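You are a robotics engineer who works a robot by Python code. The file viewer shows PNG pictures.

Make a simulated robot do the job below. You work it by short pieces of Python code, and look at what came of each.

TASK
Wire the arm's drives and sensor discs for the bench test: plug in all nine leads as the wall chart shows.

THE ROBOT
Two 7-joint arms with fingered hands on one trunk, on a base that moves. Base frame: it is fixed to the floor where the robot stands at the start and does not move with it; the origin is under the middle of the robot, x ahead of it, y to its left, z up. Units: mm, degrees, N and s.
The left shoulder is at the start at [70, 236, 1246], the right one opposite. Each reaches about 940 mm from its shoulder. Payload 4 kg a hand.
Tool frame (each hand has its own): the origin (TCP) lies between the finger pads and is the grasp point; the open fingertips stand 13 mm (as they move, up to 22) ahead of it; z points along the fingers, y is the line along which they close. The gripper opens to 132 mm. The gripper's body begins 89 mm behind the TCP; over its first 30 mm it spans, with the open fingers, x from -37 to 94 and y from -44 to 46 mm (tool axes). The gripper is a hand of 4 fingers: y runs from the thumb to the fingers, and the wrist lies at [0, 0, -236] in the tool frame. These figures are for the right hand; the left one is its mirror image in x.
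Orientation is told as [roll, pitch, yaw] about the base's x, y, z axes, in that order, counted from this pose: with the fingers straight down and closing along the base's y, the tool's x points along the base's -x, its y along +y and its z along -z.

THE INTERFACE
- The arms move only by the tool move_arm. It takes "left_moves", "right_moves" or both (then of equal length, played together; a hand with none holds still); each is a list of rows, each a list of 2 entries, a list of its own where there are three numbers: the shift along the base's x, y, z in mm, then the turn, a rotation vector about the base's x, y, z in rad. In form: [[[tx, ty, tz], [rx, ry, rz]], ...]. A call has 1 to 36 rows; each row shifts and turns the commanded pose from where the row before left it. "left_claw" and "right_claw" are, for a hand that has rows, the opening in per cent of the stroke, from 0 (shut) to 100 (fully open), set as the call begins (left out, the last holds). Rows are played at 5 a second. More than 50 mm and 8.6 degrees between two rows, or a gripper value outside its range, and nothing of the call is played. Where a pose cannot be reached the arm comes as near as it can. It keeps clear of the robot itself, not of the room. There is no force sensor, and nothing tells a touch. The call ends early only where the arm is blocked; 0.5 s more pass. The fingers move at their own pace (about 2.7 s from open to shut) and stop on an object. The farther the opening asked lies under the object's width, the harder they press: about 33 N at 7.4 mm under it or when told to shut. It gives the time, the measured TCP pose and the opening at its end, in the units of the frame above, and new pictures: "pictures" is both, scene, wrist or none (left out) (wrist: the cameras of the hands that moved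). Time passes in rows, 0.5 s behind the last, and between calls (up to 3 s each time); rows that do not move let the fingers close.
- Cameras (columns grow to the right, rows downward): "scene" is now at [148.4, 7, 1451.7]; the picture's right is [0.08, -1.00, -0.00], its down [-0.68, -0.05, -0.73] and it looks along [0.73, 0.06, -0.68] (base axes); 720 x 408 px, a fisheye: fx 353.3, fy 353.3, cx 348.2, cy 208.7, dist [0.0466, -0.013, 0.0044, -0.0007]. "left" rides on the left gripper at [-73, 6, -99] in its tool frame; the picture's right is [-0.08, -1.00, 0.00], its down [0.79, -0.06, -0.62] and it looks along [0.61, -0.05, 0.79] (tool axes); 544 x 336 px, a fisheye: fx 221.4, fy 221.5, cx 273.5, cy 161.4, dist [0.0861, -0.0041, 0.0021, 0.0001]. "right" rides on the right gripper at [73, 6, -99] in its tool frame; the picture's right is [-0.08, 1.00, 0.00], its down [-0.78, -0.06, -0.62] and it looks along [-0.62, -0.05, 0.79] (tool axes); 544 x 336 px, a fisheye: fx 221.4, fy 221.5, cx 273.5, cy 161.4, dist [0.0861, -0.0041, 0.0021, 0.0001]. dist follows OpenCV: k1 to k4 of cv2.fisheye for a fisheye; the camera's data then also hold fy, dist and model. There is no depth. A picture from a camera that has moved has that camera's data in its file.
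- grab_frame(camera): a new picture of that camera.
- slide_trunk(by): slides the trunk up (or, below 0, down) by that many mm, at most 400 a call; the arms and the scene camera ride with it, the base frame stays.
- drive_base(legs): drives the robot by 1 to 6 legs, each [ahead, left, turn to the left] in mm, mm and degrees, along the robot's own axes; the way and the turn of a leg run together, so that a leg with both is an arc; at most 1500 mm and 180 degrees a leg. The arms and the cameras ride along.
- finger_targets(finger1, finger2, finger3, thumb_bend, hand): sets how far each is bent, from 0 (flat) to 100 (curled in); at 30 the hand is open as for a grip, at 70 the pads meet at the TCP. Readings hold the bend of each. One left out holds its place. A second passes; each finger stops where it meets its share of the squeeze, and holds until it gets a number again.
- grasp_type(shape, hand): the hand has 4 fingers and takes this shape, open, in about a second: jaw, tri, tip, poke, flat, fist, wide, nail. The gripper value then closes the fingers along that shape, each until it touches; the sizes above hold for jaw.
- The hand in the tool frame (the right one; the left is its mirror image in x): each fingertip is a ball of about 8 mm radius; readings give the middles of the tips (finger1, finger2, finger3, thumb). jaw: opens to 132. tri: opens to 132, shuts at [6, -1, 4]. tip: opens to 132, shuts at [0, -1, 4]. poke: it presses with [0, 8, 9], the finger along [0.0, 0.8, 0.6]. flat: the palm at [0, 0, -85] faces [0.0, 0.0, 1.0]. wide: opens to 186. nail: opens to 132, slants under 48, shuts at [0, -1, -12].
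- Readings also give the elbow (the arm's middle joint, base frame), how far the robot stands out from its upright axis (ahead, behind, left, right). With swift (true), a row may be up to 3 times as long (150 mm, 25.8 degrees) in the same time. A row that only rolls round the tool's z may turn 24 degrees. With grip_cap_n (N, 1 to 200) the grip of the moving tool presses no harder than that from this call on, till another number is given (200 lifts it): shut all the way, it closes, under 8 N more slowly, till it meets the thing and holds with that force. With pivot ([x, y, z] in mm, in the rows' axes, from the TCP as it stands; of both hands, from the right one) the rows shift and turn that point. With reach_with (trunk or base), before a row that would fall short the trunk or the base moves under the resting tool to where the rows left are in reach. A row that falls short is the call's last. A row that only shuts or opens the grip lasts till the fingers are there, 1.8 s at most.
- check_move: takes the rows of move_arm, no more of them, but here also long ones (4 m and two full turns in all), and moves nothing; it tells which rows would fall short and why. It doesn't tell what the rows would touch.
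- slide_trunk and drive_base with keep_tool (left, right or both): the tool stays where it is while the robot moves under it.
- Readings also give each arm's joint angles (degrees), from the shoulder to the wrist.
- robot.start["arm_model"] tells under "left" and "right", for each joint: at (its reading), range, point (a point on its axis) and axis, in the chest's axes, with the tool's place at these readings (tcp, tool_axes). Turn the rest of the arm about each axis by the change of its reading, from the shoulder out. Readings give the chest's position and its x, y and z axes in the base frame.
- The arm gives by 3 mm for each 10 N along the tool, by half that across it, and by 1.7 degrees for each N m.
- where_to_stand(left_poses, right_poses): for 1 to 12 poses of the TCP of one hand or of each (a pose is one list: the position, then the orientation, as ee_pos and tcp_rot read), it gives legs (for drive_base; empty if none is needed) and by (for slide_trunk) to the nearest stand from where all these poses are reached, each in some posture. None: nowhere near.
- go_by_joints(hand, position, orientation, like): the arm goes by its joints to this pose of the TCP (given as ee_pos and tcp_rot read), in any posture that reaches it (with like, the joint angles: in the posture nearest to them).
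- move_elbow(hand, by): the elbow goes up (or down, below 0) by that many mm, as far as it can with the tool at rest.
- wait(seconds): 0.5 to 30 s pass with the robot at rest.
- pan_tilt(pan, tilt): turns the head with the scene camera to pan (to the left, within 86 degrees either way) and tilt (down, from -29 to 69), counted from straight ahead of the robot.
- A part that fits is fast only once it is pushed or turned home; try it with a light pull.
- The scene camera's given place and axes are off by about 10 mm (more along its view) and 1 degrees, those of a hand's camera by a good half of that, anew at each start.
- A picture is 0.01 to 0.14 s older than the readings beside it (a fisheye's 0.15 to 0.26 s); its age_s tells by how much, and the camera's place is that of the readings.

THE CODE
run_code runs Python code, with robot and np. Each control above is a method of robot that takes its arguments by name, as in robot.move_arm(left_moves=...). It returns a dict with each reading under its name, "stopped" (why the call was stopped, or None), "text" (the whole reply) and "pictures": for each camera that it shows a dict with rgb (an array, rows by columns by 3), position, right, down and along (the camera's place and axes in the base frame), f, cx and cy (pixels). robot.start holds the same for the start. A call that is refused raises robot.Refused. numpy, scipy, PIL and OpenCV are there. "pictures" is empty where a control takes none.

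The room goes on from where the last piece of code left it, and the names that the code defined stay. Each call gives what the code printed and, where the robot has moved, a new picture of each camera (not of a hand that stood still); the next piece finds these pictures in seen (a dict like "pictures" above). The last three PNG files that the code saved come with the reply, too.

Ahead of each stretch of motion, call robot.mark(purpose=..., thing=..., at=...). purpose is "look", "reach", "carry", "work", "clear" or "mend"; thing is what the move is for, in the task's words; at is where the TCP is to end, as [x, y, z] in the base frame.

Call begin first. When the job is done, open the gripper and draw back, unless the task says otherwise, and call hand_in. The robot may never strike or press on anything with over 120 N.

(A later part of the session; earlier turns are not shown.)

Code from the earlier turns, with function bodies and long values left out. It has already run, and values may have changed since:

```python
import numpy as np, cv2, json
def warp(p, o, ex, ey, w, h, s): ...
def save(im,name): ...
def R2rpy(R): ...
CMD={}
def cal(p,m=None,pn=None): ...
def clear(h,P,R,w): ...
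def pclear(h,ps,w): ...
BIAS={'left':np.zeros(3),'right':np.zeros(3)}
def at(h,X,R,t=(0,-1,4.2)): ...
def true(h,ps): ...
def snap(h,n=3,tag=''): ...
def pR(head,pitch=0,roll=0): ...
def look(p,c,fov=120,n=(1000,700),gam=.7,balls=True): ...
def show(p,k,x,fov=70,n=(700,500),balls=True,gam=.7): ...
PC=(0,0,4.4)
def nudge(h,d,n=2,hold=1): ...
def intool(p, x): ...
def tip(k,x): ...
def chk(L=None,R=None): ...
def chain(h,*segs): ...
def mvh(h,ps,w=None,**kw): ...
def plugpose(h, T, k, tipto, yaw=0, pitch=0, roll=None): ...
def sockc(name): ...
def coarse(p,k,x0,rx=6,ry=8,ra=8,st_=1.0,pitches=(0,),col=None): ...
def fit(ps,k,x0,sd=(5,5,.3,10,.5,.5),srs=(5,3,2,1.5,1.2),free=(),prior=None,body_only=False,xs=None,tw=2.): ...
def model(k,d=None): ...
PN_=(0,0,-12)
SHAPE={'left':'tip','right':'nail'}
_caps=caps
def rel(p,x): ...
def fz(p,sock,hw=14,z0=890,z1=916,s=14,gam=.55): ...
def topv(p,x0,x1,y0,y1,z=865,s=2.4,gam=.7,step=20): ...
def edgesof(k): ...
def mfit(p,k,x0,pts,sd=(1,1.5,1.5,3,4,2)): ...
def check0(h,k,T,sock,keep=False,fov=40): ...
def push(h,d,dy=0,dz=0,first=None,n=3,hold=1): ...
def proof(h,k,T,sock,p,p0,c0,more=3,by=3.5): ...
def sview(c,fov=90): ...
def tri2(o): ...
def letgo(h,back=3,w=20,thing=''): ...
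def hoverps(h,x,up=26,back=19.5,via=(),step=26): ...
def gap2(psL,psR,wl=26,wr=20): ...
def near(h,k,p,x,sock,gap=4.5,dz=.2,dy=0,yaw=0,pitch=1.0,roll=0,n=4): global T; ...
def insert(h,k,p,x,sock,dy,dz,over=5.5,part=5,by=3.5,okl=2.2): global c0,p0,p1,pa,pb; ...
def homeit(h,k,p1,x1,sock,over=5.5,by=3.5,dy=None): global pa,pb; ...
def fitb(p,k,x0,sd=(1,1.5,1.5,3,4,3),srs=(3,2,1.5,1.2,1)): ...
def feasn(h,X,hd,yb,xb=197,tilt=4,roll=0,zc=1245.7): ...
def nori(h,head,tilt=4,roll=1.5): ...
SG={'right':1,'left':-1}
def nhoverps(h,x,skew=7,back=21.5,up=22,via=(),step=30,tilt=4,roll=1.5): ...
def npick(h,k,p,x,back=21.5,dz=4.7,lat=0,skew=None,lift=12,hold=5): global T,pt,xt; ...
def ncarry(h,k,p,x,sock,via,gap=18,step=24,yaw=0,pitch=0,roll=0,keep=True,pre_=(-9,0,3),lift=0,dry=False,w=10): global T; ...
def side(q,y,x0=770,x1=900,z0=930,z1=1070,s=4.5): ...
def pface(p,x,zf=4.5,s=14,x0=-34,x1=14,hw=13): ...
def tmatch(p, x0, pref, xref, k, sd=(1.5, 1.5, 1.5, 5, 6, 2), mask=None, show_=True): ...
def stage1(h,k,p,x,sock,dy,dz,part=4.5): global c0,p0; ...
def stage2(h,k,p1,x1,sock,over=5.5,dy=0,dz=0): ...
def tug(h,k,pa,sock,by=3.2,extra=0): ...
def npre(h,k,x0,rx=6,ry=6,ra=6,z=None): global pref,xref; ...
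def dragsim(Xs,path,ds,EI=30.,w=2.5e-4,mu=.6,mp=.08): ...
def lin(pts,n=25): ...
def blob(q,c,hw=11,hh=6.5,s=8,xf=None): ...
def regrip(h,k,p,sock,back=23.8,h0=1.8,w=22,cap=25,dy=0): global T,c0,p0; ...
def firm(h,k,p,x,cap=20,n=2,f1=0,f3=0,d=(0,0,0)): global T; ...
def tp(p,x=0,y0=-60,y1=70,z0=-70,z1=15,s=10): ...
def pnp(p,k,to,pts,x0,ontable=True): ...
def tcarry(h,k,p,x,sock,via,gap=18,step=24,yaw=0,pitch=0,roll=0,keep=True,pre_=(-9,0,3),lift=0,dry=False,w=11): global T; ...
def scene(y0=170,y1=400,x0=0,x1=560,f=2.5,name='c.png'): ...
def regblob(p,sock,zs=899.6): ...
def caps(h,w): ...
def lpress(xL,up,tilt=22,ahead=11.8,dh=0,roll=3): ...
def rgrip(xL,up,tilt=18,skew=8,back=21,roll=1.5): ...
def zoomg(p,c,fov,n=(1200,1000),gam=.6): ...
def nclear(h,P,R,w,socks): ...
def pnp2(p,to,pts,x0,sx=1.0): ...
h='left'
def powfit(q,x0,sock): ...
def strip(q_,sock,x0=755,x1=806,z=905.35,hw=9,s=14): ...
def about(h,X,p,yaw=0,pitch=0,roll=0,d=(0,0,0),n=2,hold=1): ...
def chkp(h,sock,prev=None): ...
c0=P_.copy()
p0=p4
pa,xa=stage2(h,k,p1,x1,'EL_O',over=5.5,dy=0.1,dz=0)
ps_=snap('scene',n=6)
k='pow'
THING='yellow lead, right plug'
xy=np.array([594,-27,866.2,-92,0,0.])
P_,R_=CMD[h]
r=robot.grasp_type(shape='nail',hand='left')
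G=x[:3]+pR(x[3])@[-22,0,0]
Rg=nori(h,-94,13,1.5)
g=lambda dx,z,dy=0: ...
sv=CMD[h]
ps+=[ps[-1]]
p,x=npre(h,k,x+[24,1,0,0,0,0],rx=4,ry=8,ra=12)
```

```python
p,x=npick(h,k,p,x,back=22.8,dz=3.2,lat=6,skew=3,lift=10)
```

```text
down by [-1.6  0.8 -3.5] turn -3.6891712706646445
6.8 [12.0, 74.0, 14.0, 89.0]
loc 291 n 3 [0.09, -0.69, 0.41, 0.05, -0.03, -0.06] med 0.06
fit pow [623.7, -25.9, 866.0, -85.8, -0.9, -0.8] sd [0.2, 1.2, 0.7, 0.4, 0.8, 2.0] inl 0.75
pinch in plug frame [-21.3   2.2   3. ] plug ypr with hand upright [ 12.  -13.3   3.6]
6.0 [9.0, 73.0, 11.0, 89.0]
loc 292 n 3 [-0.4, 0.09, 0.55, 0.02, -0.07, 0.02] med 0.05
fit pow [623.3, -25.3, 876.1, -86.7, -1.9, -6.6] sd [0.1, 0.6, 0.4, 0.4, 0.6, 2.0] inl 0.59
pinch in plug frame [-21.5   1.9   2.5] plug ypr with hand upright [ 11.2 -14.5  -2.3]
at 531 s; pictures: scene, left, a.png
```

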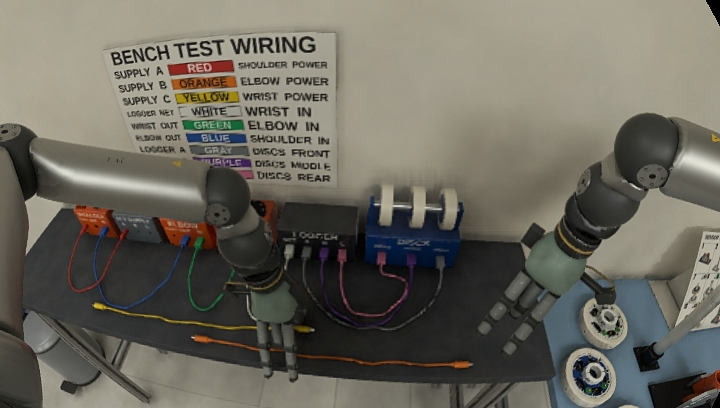

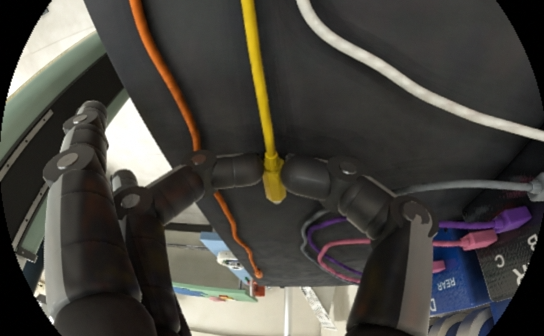

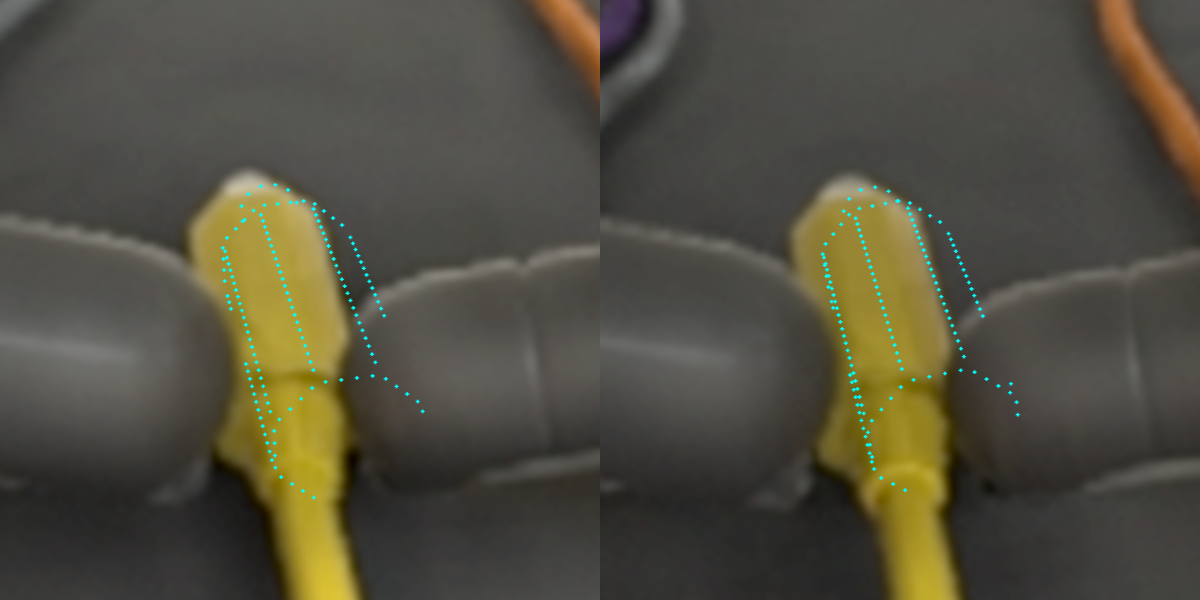

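```python
x_=coarse(p,k,x+[3,-1,0,-3,0,0],rx=2,ry=3,ra=6); x=fit([p],k,x_,sd=(2,2,1,5,4,12),srs=(2,1.5,1.2,1)); T=rel(p,x)
save(np.hstack([look(p,x[:3]+pR(x[3])@[-10,0,0],50,(600,600),balls=False)[0],show(p,k,x,50,(600,600),False)]),'a.png'); print(p['tips'].tolist())
```

```text
fit pow [625.7, -26.4, 876.5, -89.6, -1.8, -5.0] sd [0.1, 0.9, 0.5, 0.4, 0.6, 2.2] inl 0.66
pinch in plug frame [-22.7  -1.5   2. ] plug ypr with hand upright [  8.3 -14.6  -1.4]
[[-22.9, 94.5, -5.5], [0.1, 10.0, -9.4], [22.8, 93.1, -4.0], [-0.1, -15.2, -12.6]]
at 531 s; pictures: a.png
```

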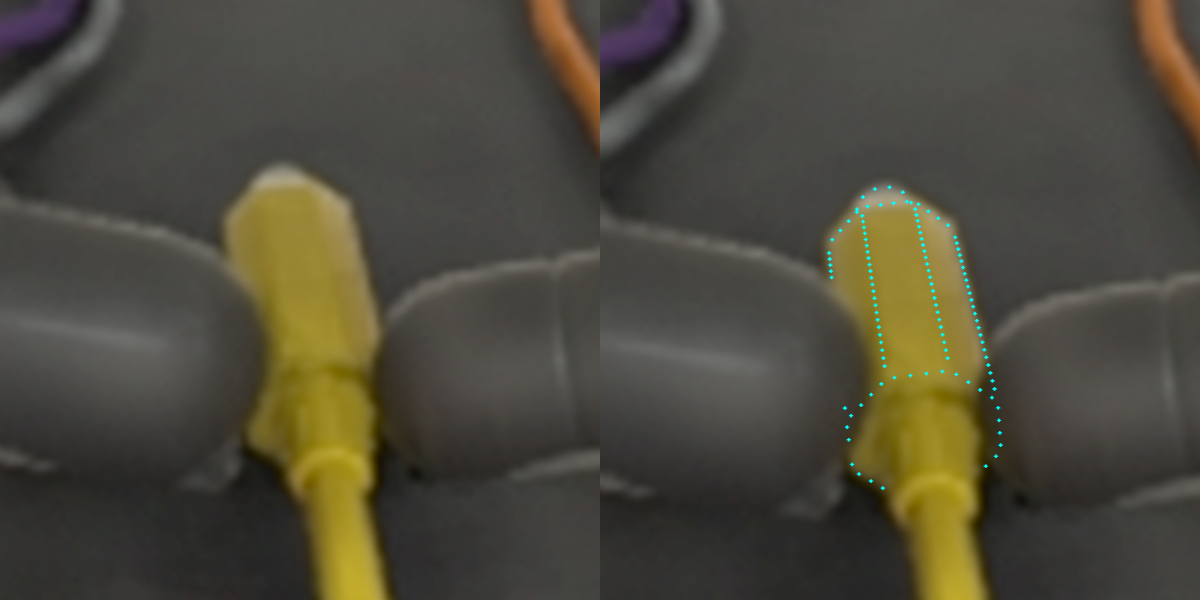

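```python
robot.mark(purpose='carry',thing=THING+' to WRIST POWER',at=[775,180,890])
p,x=firm(h,k,p,x,cap=200,d=(0,3,8)); print(p['tips'].tolist())
```

```text
4.7 [22.0, 74.0, 22.0, 90.0]
[[-23.1, 102.6, -12.8], [-0.1, 9.8, -11.6], [23.0, 103.1, -13.0], [-0.7, -14.2, -12.9]] [0.0, 74.0, 0.0, 90.0]
loc 293 n 9 [-0.38, -0.62, 1.03, 0.07, -0.12, -0.03] med 0.18
fit pow [624.7, -24.0, 885.0, -92.2, 1.1, -3.4] sd [0.1, 0.7, 0.4, 0.6, 0.6, 3.9] inl 0.69
pinch in plug frame [-22.8  -1.5   2.3] plug ypr with hand upright [  5.5 -11.7  -0.4]
bias [-1.9  0.2 -1.4]
[[-23.1, 102.6, -12.8], [-0.1, 9.8, -11.6], [23.0, 103.1, -13.0], [-0.7, -14.2, -12.9]]
at 533 s; pictures: scene, left, a.png
```

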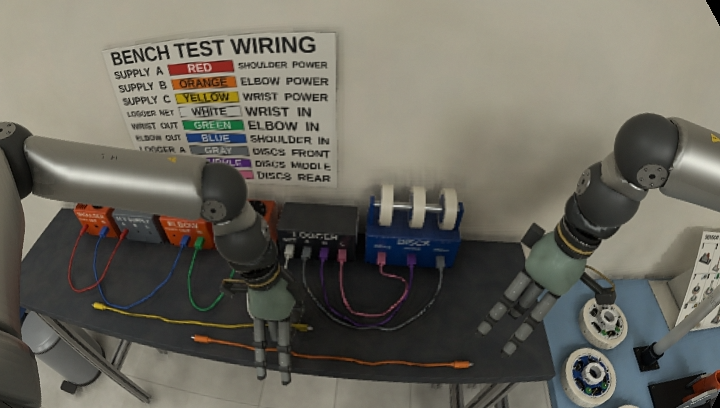

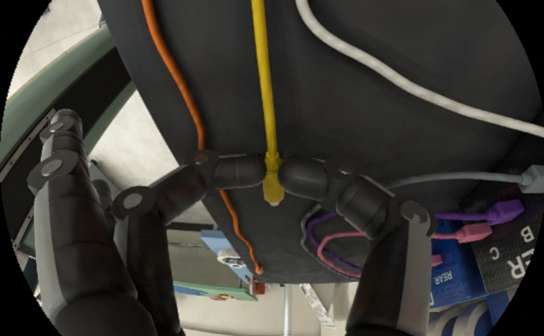

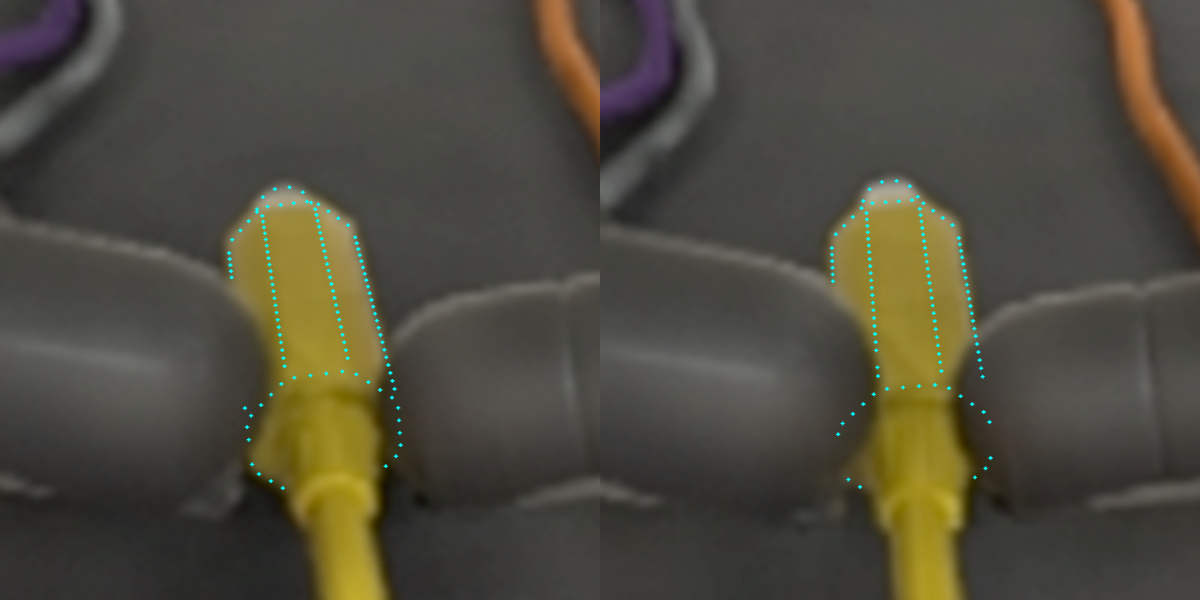

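```python
T=intool(p,x)
for rl in (-8,-10,-12,-14,-16,-18):
    P_,R_=plugpose(h,T,k,sockc('WR_P')+[8.7,0,0],yaw=0,pitch=-1,roll=rl); P_=P_+BIAS[h]
    print(rl,R2rpy(R_),{a:float(b) for a,b in nclear(h,P_,R_,6.5,{'WR_O':'net','WR_I':'net','EL_I':'net'}).items()},{a:(float(b[0]),float(b[1])) for a,b in clear(h,P_,R_,6.5).items() if a in('front','thumb','palm')})
```

```text
-8 [  6.7  11.3 176. ] {'thumb EL_I': 4.0, 'finger WR_O': -5.1} {'thumb': (11.1, 31.9), 'front': (2.1, 50.5), 'palm': (22.5, 112.3)}
-10 [  8.7  11.4 176.5] {'thumb EL_I': 2.5, 'finger WR_O': -4.1} {'thumb': (11.2, 31.5), 'front': (2.0, 54.1), 'palm': (20.9, 111.1)}
-12 [ 10.7  11.6 176.9] {'thumb EL_I': 0.8, 'finger WR_O': -3.1} {'thumb': (11.2, 30.9), 'front': (1.9, 57.7), 'palm': (19.5, 109.8)}
-14 [ 12.8  11.7 177.4] {'thumb EL_I': -0.8, 'finger WR_O': -2.1} {'thumb': (11.2, 29.8), 'front': (1.7, 61.2), 'palm': (18.3, 108.4)}
-16 [ 14.8  11.7 177.8] {'thumb EL_I': -2.5, 'finger WR_O': -1.2} {'thumb': (11.2, 28.7), 'front': (1.6, 64.7), 'palm': (17.1, 106.9)}
-18 [ 16.9  11.8 178.3] {'thumb EL_I': -4.2, 'finger WR_O': -0.2} {'thumb': (11.3, 27.6), 'front': (1.5, 68.2), 'palm': (15.8, 105.3)}
at 533 s; pictures: none, as the robot has not moved
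```

```python
q=cal(p); ims=[]
for xt_ in (0,-8.5):
    o=p['P']+p['R']@np.array([xt_,-80,-70]); im=warp(q,o,p['R'][:,1],p['R'][:,2],160,85,9); im=np.clip(255*(im/255.)**.5,0,255).astype(np.uint8)
    im=np.ascontiguousarray(im)
    for v in range(-80,81,10): cv2.line(im,((v+80)*9,0),((v+80)*9,10),(0,255,255),1); cv2.putText(im,str(v),((v+80)*9-10,24),0,.45,(0,255,255),1)
    for v in range(-70,15,10): cv2.line(im,(0,(v+70)*9),(10,(v+70)*9),(0,255,255),1); cv2.putText(im,str(v),(12,(v+70)*9+4),0,.45,(0,255,255),1)
    cc=caps(h,6.5)
    for kk in('thumb','finger'):
        for c in cc[kk][[0,5,11]]: cv2.circle(im,(int((c[1]+80)*9),int((c[2]+70)*9)),int(c[3]*9) if xt_==0 else 4,(0,255,0),1)
    ims.append(im)
save(ims[0],'a.png'); save(ims[1],'b.png')
```

```text
at 533 s; pictures: a.png, b.png
```

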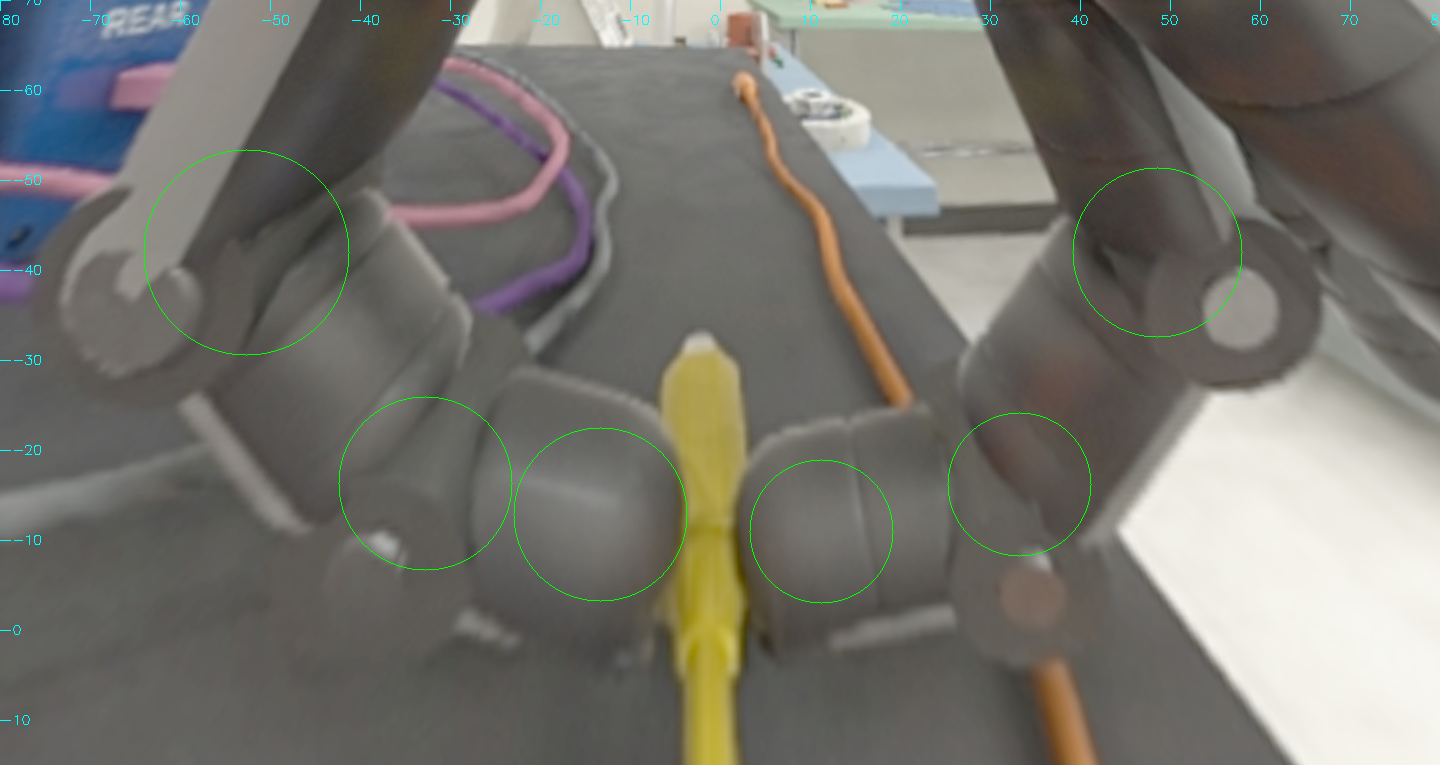

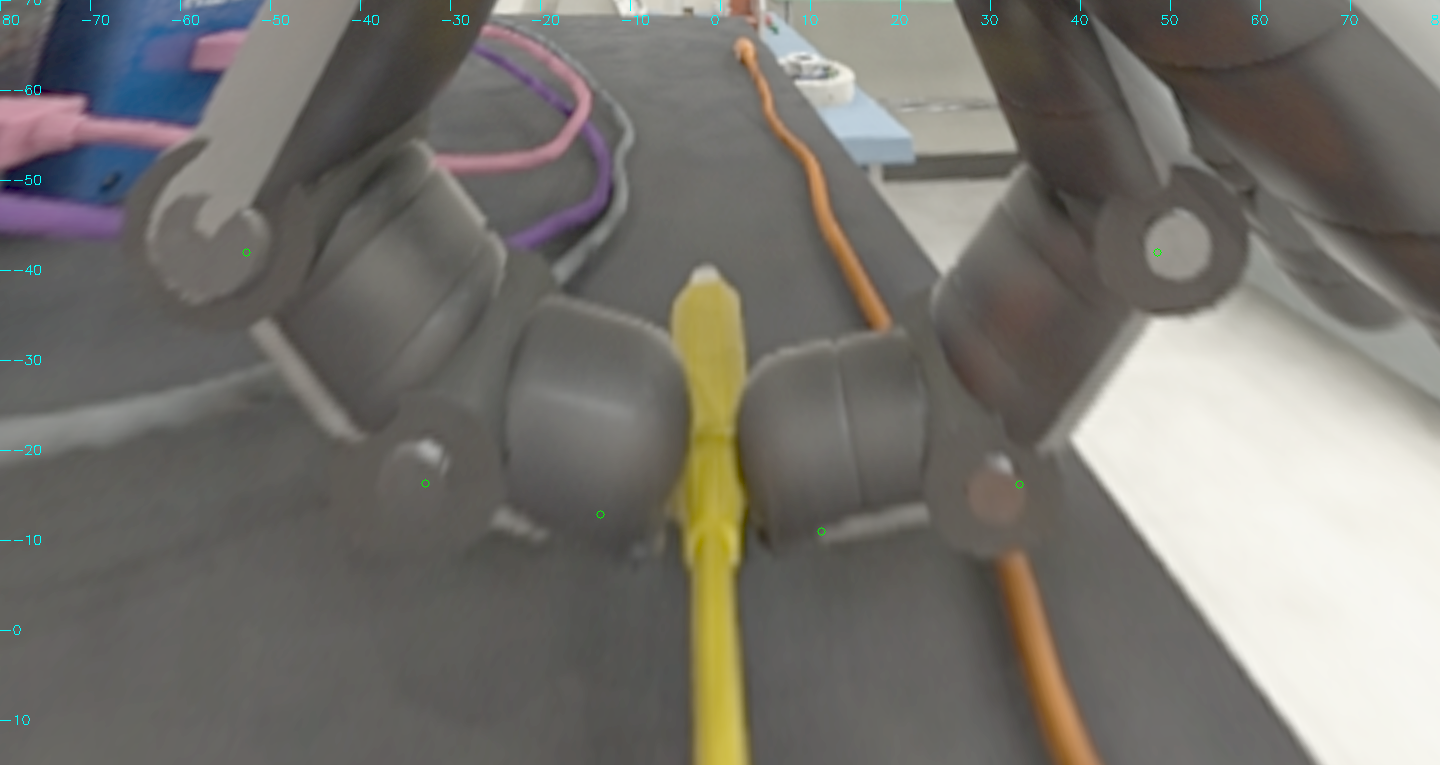

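```python
def caps(h,w):
    if SHAPE[h]=='tip': return _caps(h,w)
    o=_caps(h,w); a=-w/2-11; b=w/2+6.7
    for k_,v in(('thumb',[(0,a,-12.8,9.7),(0,a-19.5,-16.5,9.7),(0,-55.5-.3*(w-11),-42,11),(0,-36,-88,12)]),('finger',[(0,b,-11.5,8),(0,b+21.5,-15.7,7.8),(0,51.5+.3*(w-11),-42.5,9),(0,36,-88,10)])):
        o[k_]=np.concatenate([np.linspace(a_,b_,6) for a_,b_ in zip(v,v[1:])])
    return o
def npose(h,sock,back,dz,skew,tilt,roll,togo=0,lat=1.5):
    s_=SG[h]; Rp=pR(0,0,roll*s_); R_=Rp@nori(h,skew*s_,tilt,0); c=sockc(sock)+Rp@[-back-togo,lat*s_,dz]; return c-R_@np.array(PN_,float),R_
print(SG)
for back,dz in((22.8,2.3),(24.3,3.3)):
  for tilt in (12,22,32,40):
    o=[]
    for rl in (12,15,18,21,24):
        P_,R_=npose(h,'WR_P',back,dz,5.5,tilt,rl); d=nclear(h,P_,R_,6.5,{'WR_O':'net','EL_I':'net'}); c=clear(h,P_,R_,6.5)
        o.append((rl,float(d.get('finger WR_O',12)),float(d.get('thumb EL_I',12))))
    print(back,dz,tilt,o,'front',c['front'][0],'thumb',c['thumb'])
```

```text
{'right': 1, 'left': -1}
22.8 2.3 12 [(12, -2.5, -1.5), (15, -1.1, -4.0), (18, 0.4, -6.7), (21, 1.8, -9.2), (24, 3.2, -10.8)] front 2.0 thumb (np.float64(11.2), np.float64(22.7))
22.8 2.3 22 [(12, -2.6, -2.5), (15, -1.2, -5.0), (18, 0.3, -7.5), (21, 1.7, -9.3), (24, 3.1, -9.3)] front 3.1 thumb (np.float64(11.6), np.float64(22.5))
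22.8 2.3 32 [(12, -2.7, -2.8), (15, -1.3, -4.5), (18, 0.1, -5.5), (21, 1.6, -7.8), (24, 2.9, -10.6)] front 5.0 thumb (np.float64(12.0), np.float64(22.1))
22.8 2.3 40 [(12, -2.8, -2.0), (15, -1.4, -3.7), (18, -0.0, -6.4), (21, 1.4, -8.5), (24, 2.8, -8.6)] front 6.8 thumb (np.float64(12.0), np.float64(21.8))
24.3 3.3 12 [(12, -1.3, -0.8), (15, 0.1, -3.3), (18, 1.5, -5.9), (21, 2.9, -8.7), (24, 4.3, -10.7)] front 3.5 thumb (np.float64(12.7), np.float64(23.6))
24.3 3.3 22 [(12, -1.3, -1.6), (15, 0.1, -4.0), (18, 1.5, -6.3), (21, 2.9, -7.9), (24, 4.2, -8.1)] front 4.6 thumb (np.float64(13.1), np.float64(23.4))
24.3 3.3 32 [(12, -1.3, -1.5), (15, 0.0, -3.2), (18, 1.4, -4.2), (21, 2.8, -7.0), (24, 4.1, -10.0)] front 6.5 thumb (np.float64(13.5), np.float64(23.1))
24.3 3.3 40 [(12, -1.4, -0.7), (15, -0.1, -2.7), (18, 1.3, -5.3), (21, 2.7, -7.1), (24, 4.0, -7.5)] front 8.4 thumb (np.float64(13.5), np.float64(22.7))
at 533 s; pictures: none, as the robot has not moved
```

```python
via=[((650,15,925),-86,12,2),((688,75,955),-64,12,6),((712,145,945),-28,12,10),((730,176,918),-8,12,12)]
ncarry(h,k,p,x,'WR_P',via,gap=13,yaw=0,pitch=-1.2,roll=-13,w=7,pre_=(-8,0,3),dry=True)
p,x=ncarry(h,k,p,x,'WR_P',via,gap=13,yaw=0,pitch=-1.2,roll=-13,w=7,pre_=(-8,0,3))
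```

```text
clear (box,table) {'thumb': (32.8, 30.4), 'finger': (37.1, 36.1), 'rear': (68.1, 34.8), 'front': (23.3, 44.8), 'cam': (124.4, 97.1), 'palm': (33.6, 109.3)}
18 rows; end [ 11.8  11.4 177.2]
clear (box,table) {'thumb': (11.2, 30.4), 'finger': (15.4, 36.1), 'rear': (46.4, 50.4), 'front': (1.7, 59.5), 'cam': (102.9, 97.1), 'palm': (18.8, 109.3)}
clear (box,table) {'thumb': (32.8, 30.4), 'finger': (37.1, 36.1), 'rear': (68.1, 34.8), 'front': (23.3, 44.8), 'cam': (124.4, 97.1), 'palm': (33.6, 109.3)}
18 rows; end [ 11.8  11.4 177.2]
clear (box,table) {'thumb': (11.2, 30.4), 'finger': (15.4, 36.1), 'rear': (46.4, 50.4), 'front': (1.7, 59.5), 'cam': (102.9, 97.1), 'palm': (18.8, 109.3)}
t 537.0 stopped None base [196.7, -129.6, 0.1] chest [203.4, -128.7, 1247.4]
left [756.4, 175.2, 891.4] [11.9, 11.7, 177.3] w 104.2 q [99.9, 60.4, -113.2, 102.8, -58.2, 3.5, 38.4]
 err left [-1.6 -0.5 -1.5] [-0.1 -0.3  0.1] None
loc 294 n 25 [-0.35, -1.37, -1.72, 0.05, 0.01, -0.06] med 0.18
fit pow [776.2, 179.3, 900.9, -1.2, -3.2, -14.2] sd [0.6, 0.1, 0.3, 0.5, 0.8, 2.0] inl 0.93
pinch in plug frame [-23.   -1.6   1.3] plug ypr with hand upright [  4.6 -14.2  -1.6]
hand [755.6 175.7 892. ] tip off socket [-13.5  -0.3   0.5] ypr [ -1.2  -3.2 -14.2]  | unrefitted [-13.6  -0.1   0.5]
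at 537 s; pictures: scene, left, a.png
```

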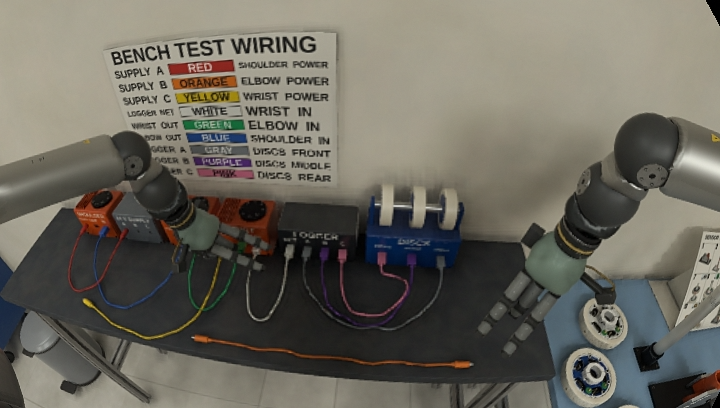

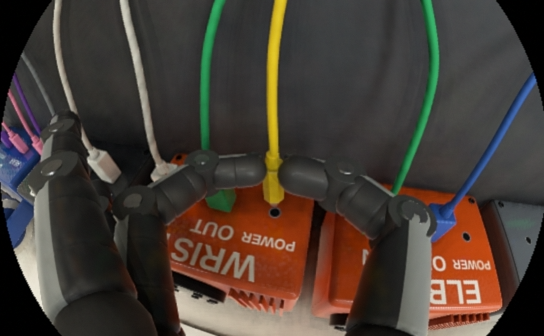

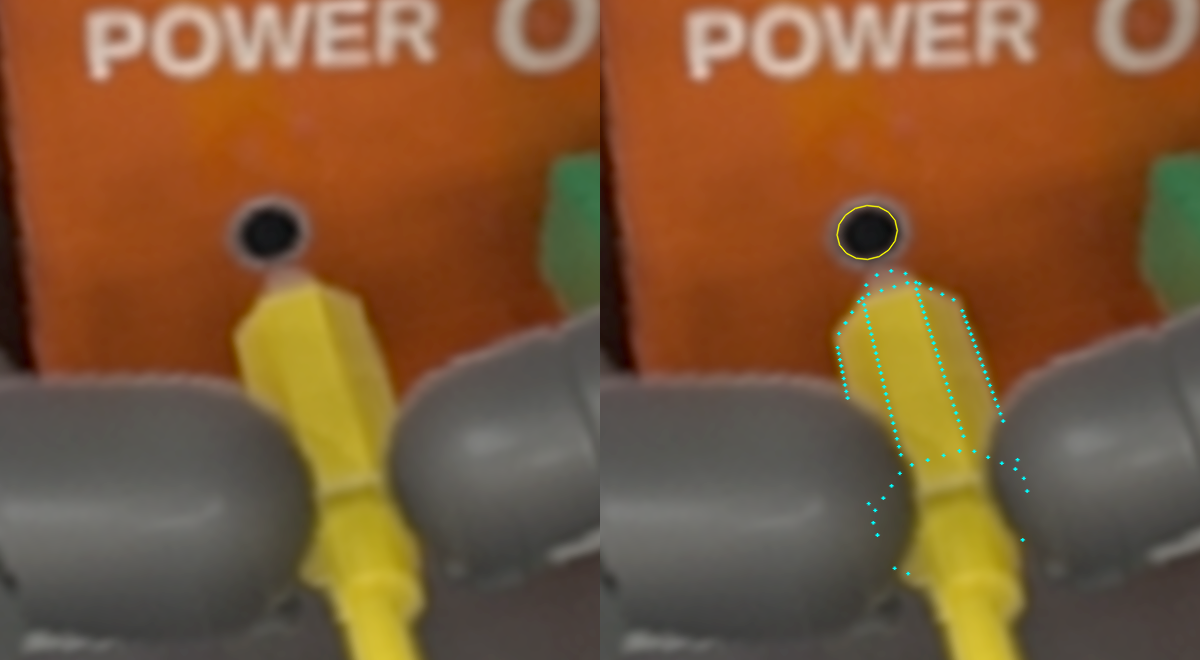

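```python
x[4]=-1.4; x[2]-=0.25; print(tip(k,x)-sockc('WR_P'))
p,x=near(h,k,p,x,'WR_P',gap=2.0,dz=0.1,dy=-0.15,yaw=0,pitch=-1.6,roll=x[5],n=3)
save(np.hstack([fz(p,'WR_P',hw=12,z0=880.25,z1=910,s=24),strip(p,'WR_P')]),'b.png')
```

```text
[-13.5  -0.3   0.5]
loc 295 n 27 [-0.0, -0.7, 0.93, 0.07, -0.04, 0.02] med 0.12
hand [767.3 175.6 892.3] tip off socket [-1.8 -0.   0.7] ypr [ -0.5  -1.7 -14.2] tips [[-0.1, 9.8, -11.6], [-0.7, -14.2, -12.9]]
at 538 s; pictures: scene, left, a.png, b.png
```

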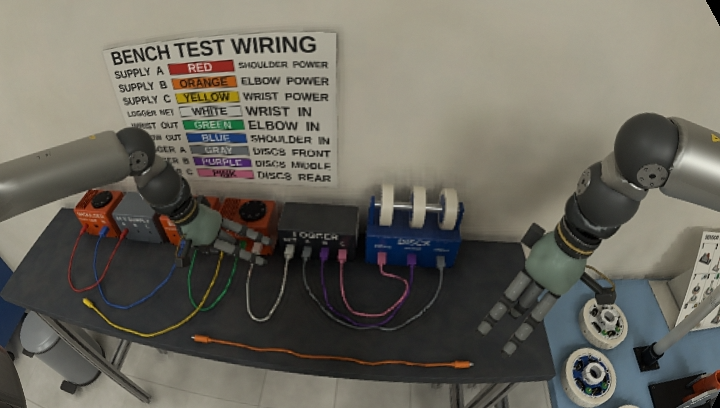

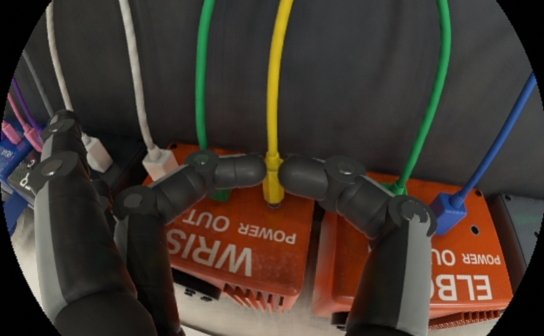

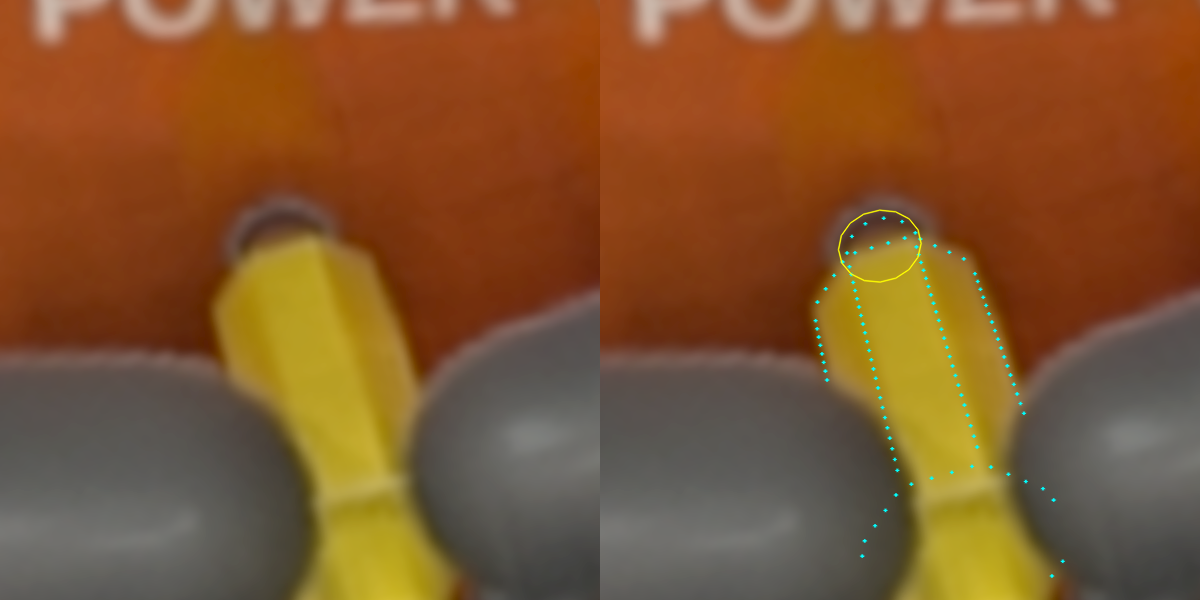

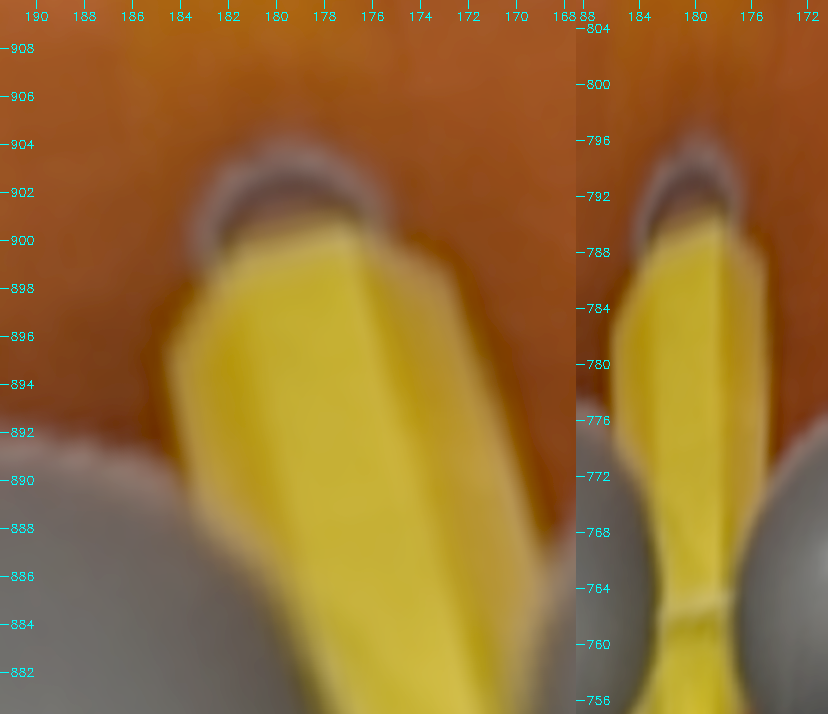

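```python
p1,x1=stage1(h,k,p,x,'WR_P',0,-0.5,part=4.5)
print('pinch',p1['P']+p1['R']@(p1['tips'][1]+p1['tips'][3])/2,nclear(h,p1['P'],p1['R'],6.5,{'WR_O':'net','EL_I':'net'}))
save(np.hstack([strip(q_,'WR_P') for q_ in (p,p1)]+[look(p1,sockc('WR_P')+[-22,0,0],85,(1200,714),balls=False)[0]]),'b.png')
```

```text
loc 296 n 29 [-0.74, -0.27, 0.55, 0.05, -0.03, 0.03] med 0.12
hand [770.8 176.1 890.8] tip off socket [ 1.7  0.5 -0.8] ypr [ -0.4  -1.7 -14.2] tips [[-0.1, 9.8, -11.6], [-0.1, -13.5, -13.1]]
entered: advanced 3.5 of 6.3 [202.5, -129.2, 1246.1]
pinch [768.5 180.5 902.3] {'thumb EL_I': np.float64(-0.3), 'finger WR_O': np.float64(0.6)}
at 539 s; pictures: scene, left, a.png, b.png
```

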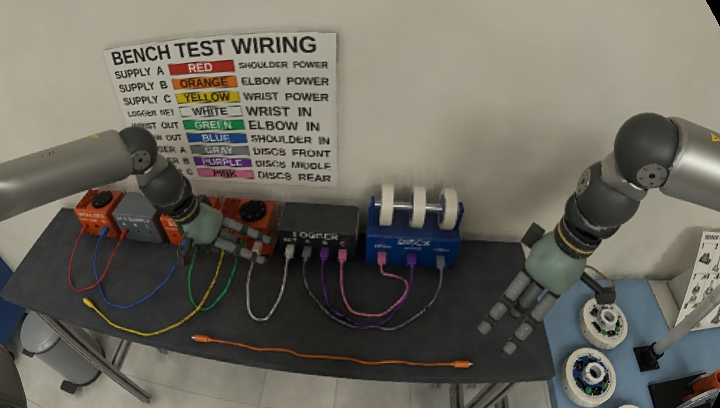

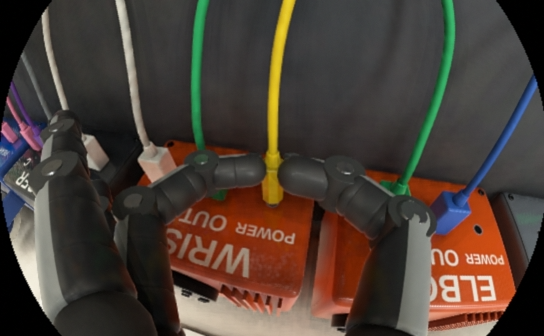

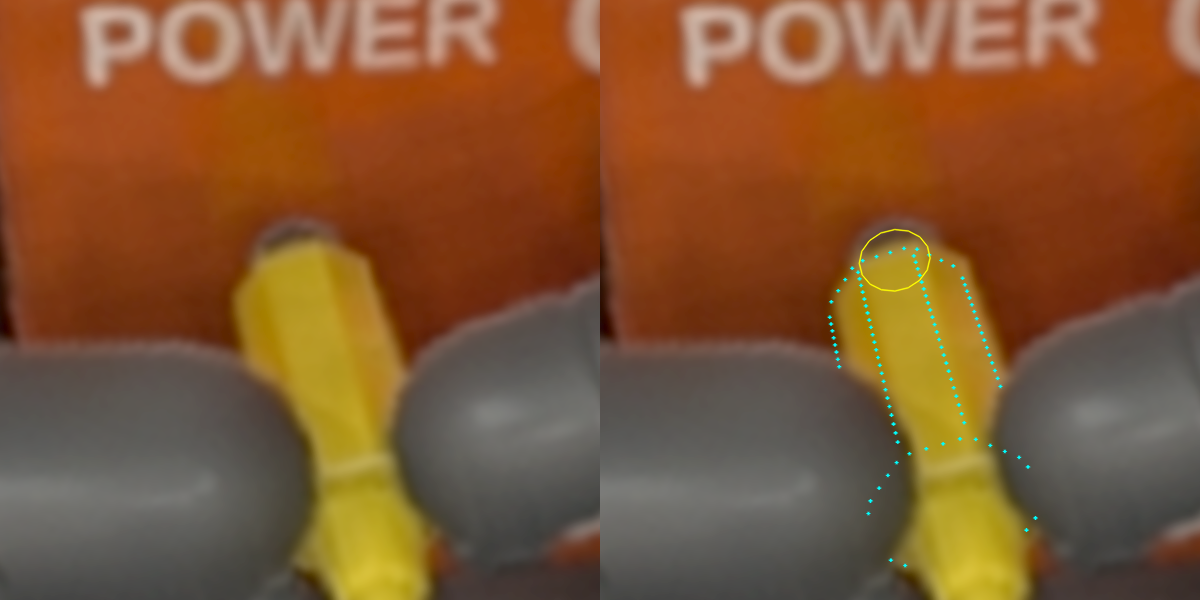

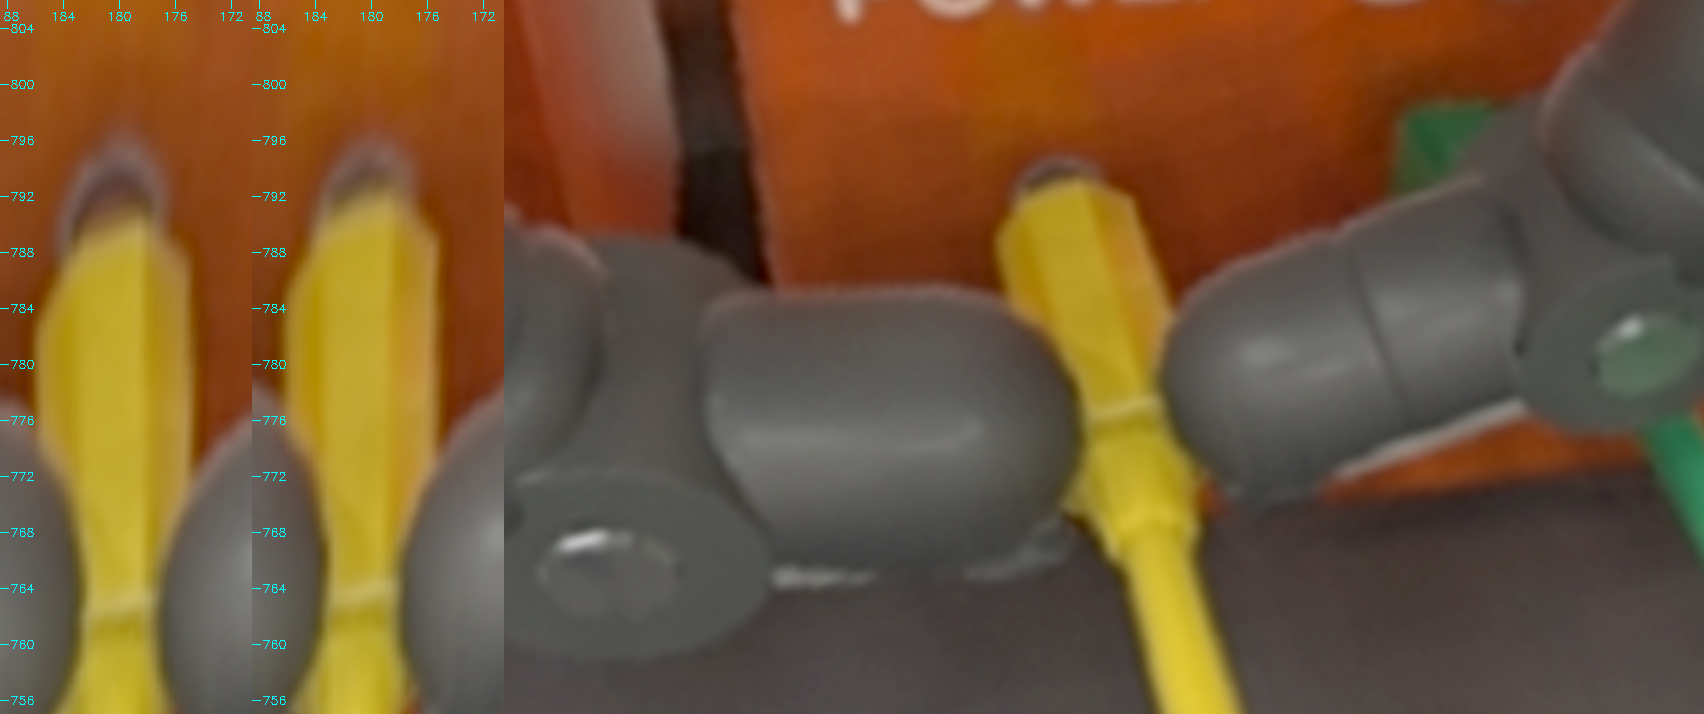

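```python
P_,R_=CMD[h]
ps=[(P_+[.8,-.5,1.3],R_),(P_+[2.5,-.7,1.8],R_),(P_+[4.5,-.8,2.1],R_),(P_+[4.5,-.8,2.1],R_)]
mvh(h,ps,quiet=True); print('free offset',p0['P']-c0); p2=chkp(h,'WR_P',p1); print(nclear(h,p2['P'],p2['R'],6.5,{'WR_O':'net','EL_I':'net'}))
```

```text
free offset [-2.3  0.4 -0.3]
loc 297 n 30 [-0.1, -0.78, 0.69, 0.04, -0.07, 0.01] med 0.12
hand [772.5 176.7 892.3] [ 11.9  11.2 178.1] pinch [770.3 181.2 903.7] [[-0.1, 9.8, -11.6], [-0.1, -13.5, -13.1]] true-cmd [-7.9  2.3 -2. ]
{'thumb EL_I': np.float64(-0.2), 'finger WR_O': np.float64(0.5)}
at 540 s; pictures: scene, b.png
```

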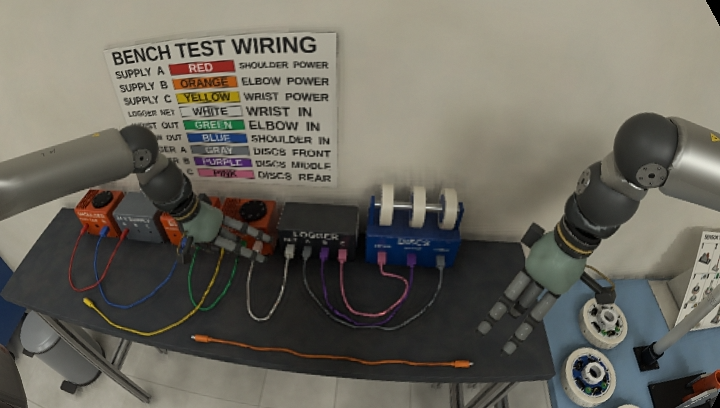

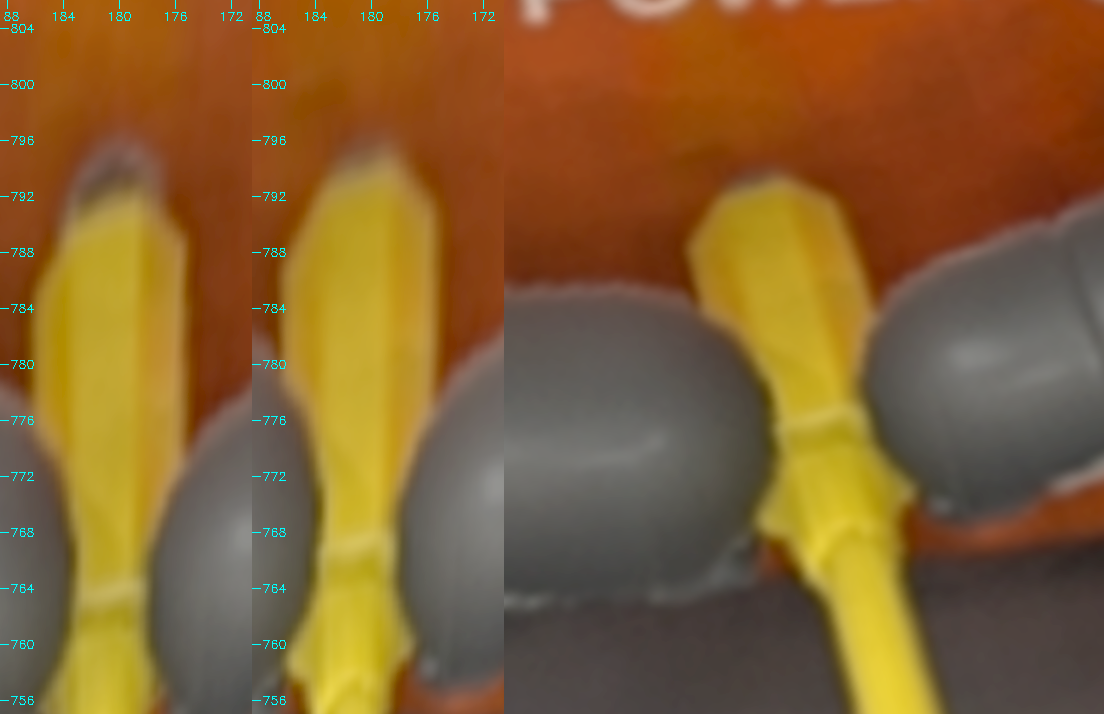

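```python
P_,R_=CMD[h]
ps=[(P_+[1.2,-.7,.2],R_),(P_+[3,-.9,.3],R_),(P_+[5,-1,.4],R_),(P_+[5,-1,.4],R_)]
mvh(h,ps,quiet=True); p3=chkp(h,'WR_P',p2); print(nclear(h,p3['P'],p3['R'],6.5,{'WR_O':'net','EL_I':'net'}))
```

```text
loc 298 n 30 [0.78, 0.05, 0.98, -0.02, -0.03, -0.01] med 0.11
hand [777.  176.2 892.9] [ 11.9  11.1 178.2] pinch [774.8 181.  904.2] [[-0.1, 9.8, -11.6], [-0.2, -14.2, -12.9]] true-cmd [-8.4  2.8 -1.7]
{'thumb EL_I': np.float64(0.3), 'finger WR_O': np.float64(-0.8)}
at 541 s; pictures: scene, left, b.png
```

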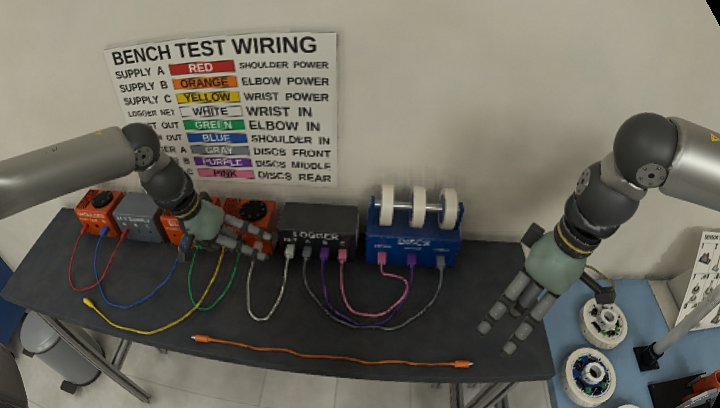

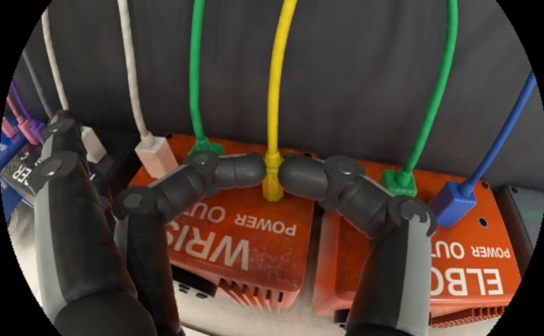

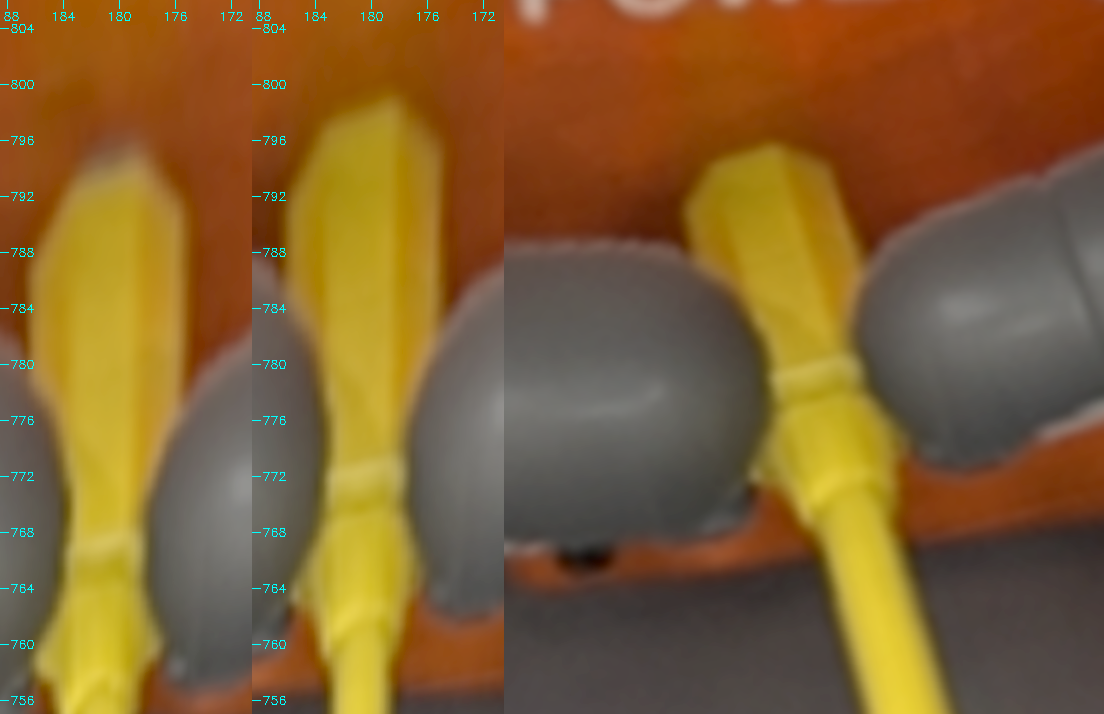

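```python
def finish(h,sock,pprev,extra=1.5,by=2.2):
    push(h,extra,-.2*SG[h]*-1*0,0,n=1,hold=1); pa=chkp(h,sock,pprev)
    e=(pa['P']-CMD[h][0])-(p0['P']-c0); print('deflection',e)
    mvh(h,nudge(h,(e[0]-by,e[1],e[2]),3,1),quiet=True); pb=chkp(h,sock,pa); print('pull: hand moved',pb['P']-pa['P'],'left over',(pb['P']-CMD[h][0])-(p0['P']-c0))
    save(np.hstack([strip(a_,sock) for a_ in (pprev,pa,pb)]),'c.png'); return pa,pb
pa,pb=finish(h,'WR_P',p3)
```

```text
loc 299 n 30 [-0.87, -0.53, 0.01, 0.02, -0.05, 0.0] med 0.13
hand [777.9 176.3 892.9] [ 11.9  11.1 178.1] pinch [775.7 181.  904.2] [[-0.1, 9.8, -11.6], [-0.2, -14.2, -12.9]] true-cmd [-8.9  2.8 -1.7]
deflection [-6.6  2.5 -1.4]
loc 300 n 28 [0.06, 0.18, 0.26, -0.02, -0.0, 0.02] med 0.1
hand [778.1 176.5 893. ] [ 12.   11.3 178.2] pinch [776.1 181.  903.7] [[-0.1, 9.8, -11.6], [0.2, -13.9, -11.6]] true-cmd [ 0.   0.6 -0.2]
pull: hand moved [0.2 0.3 0.1] left over [2.4 0.3 0.1]
at 542 s; pictures: scene, b.png, c.png
```

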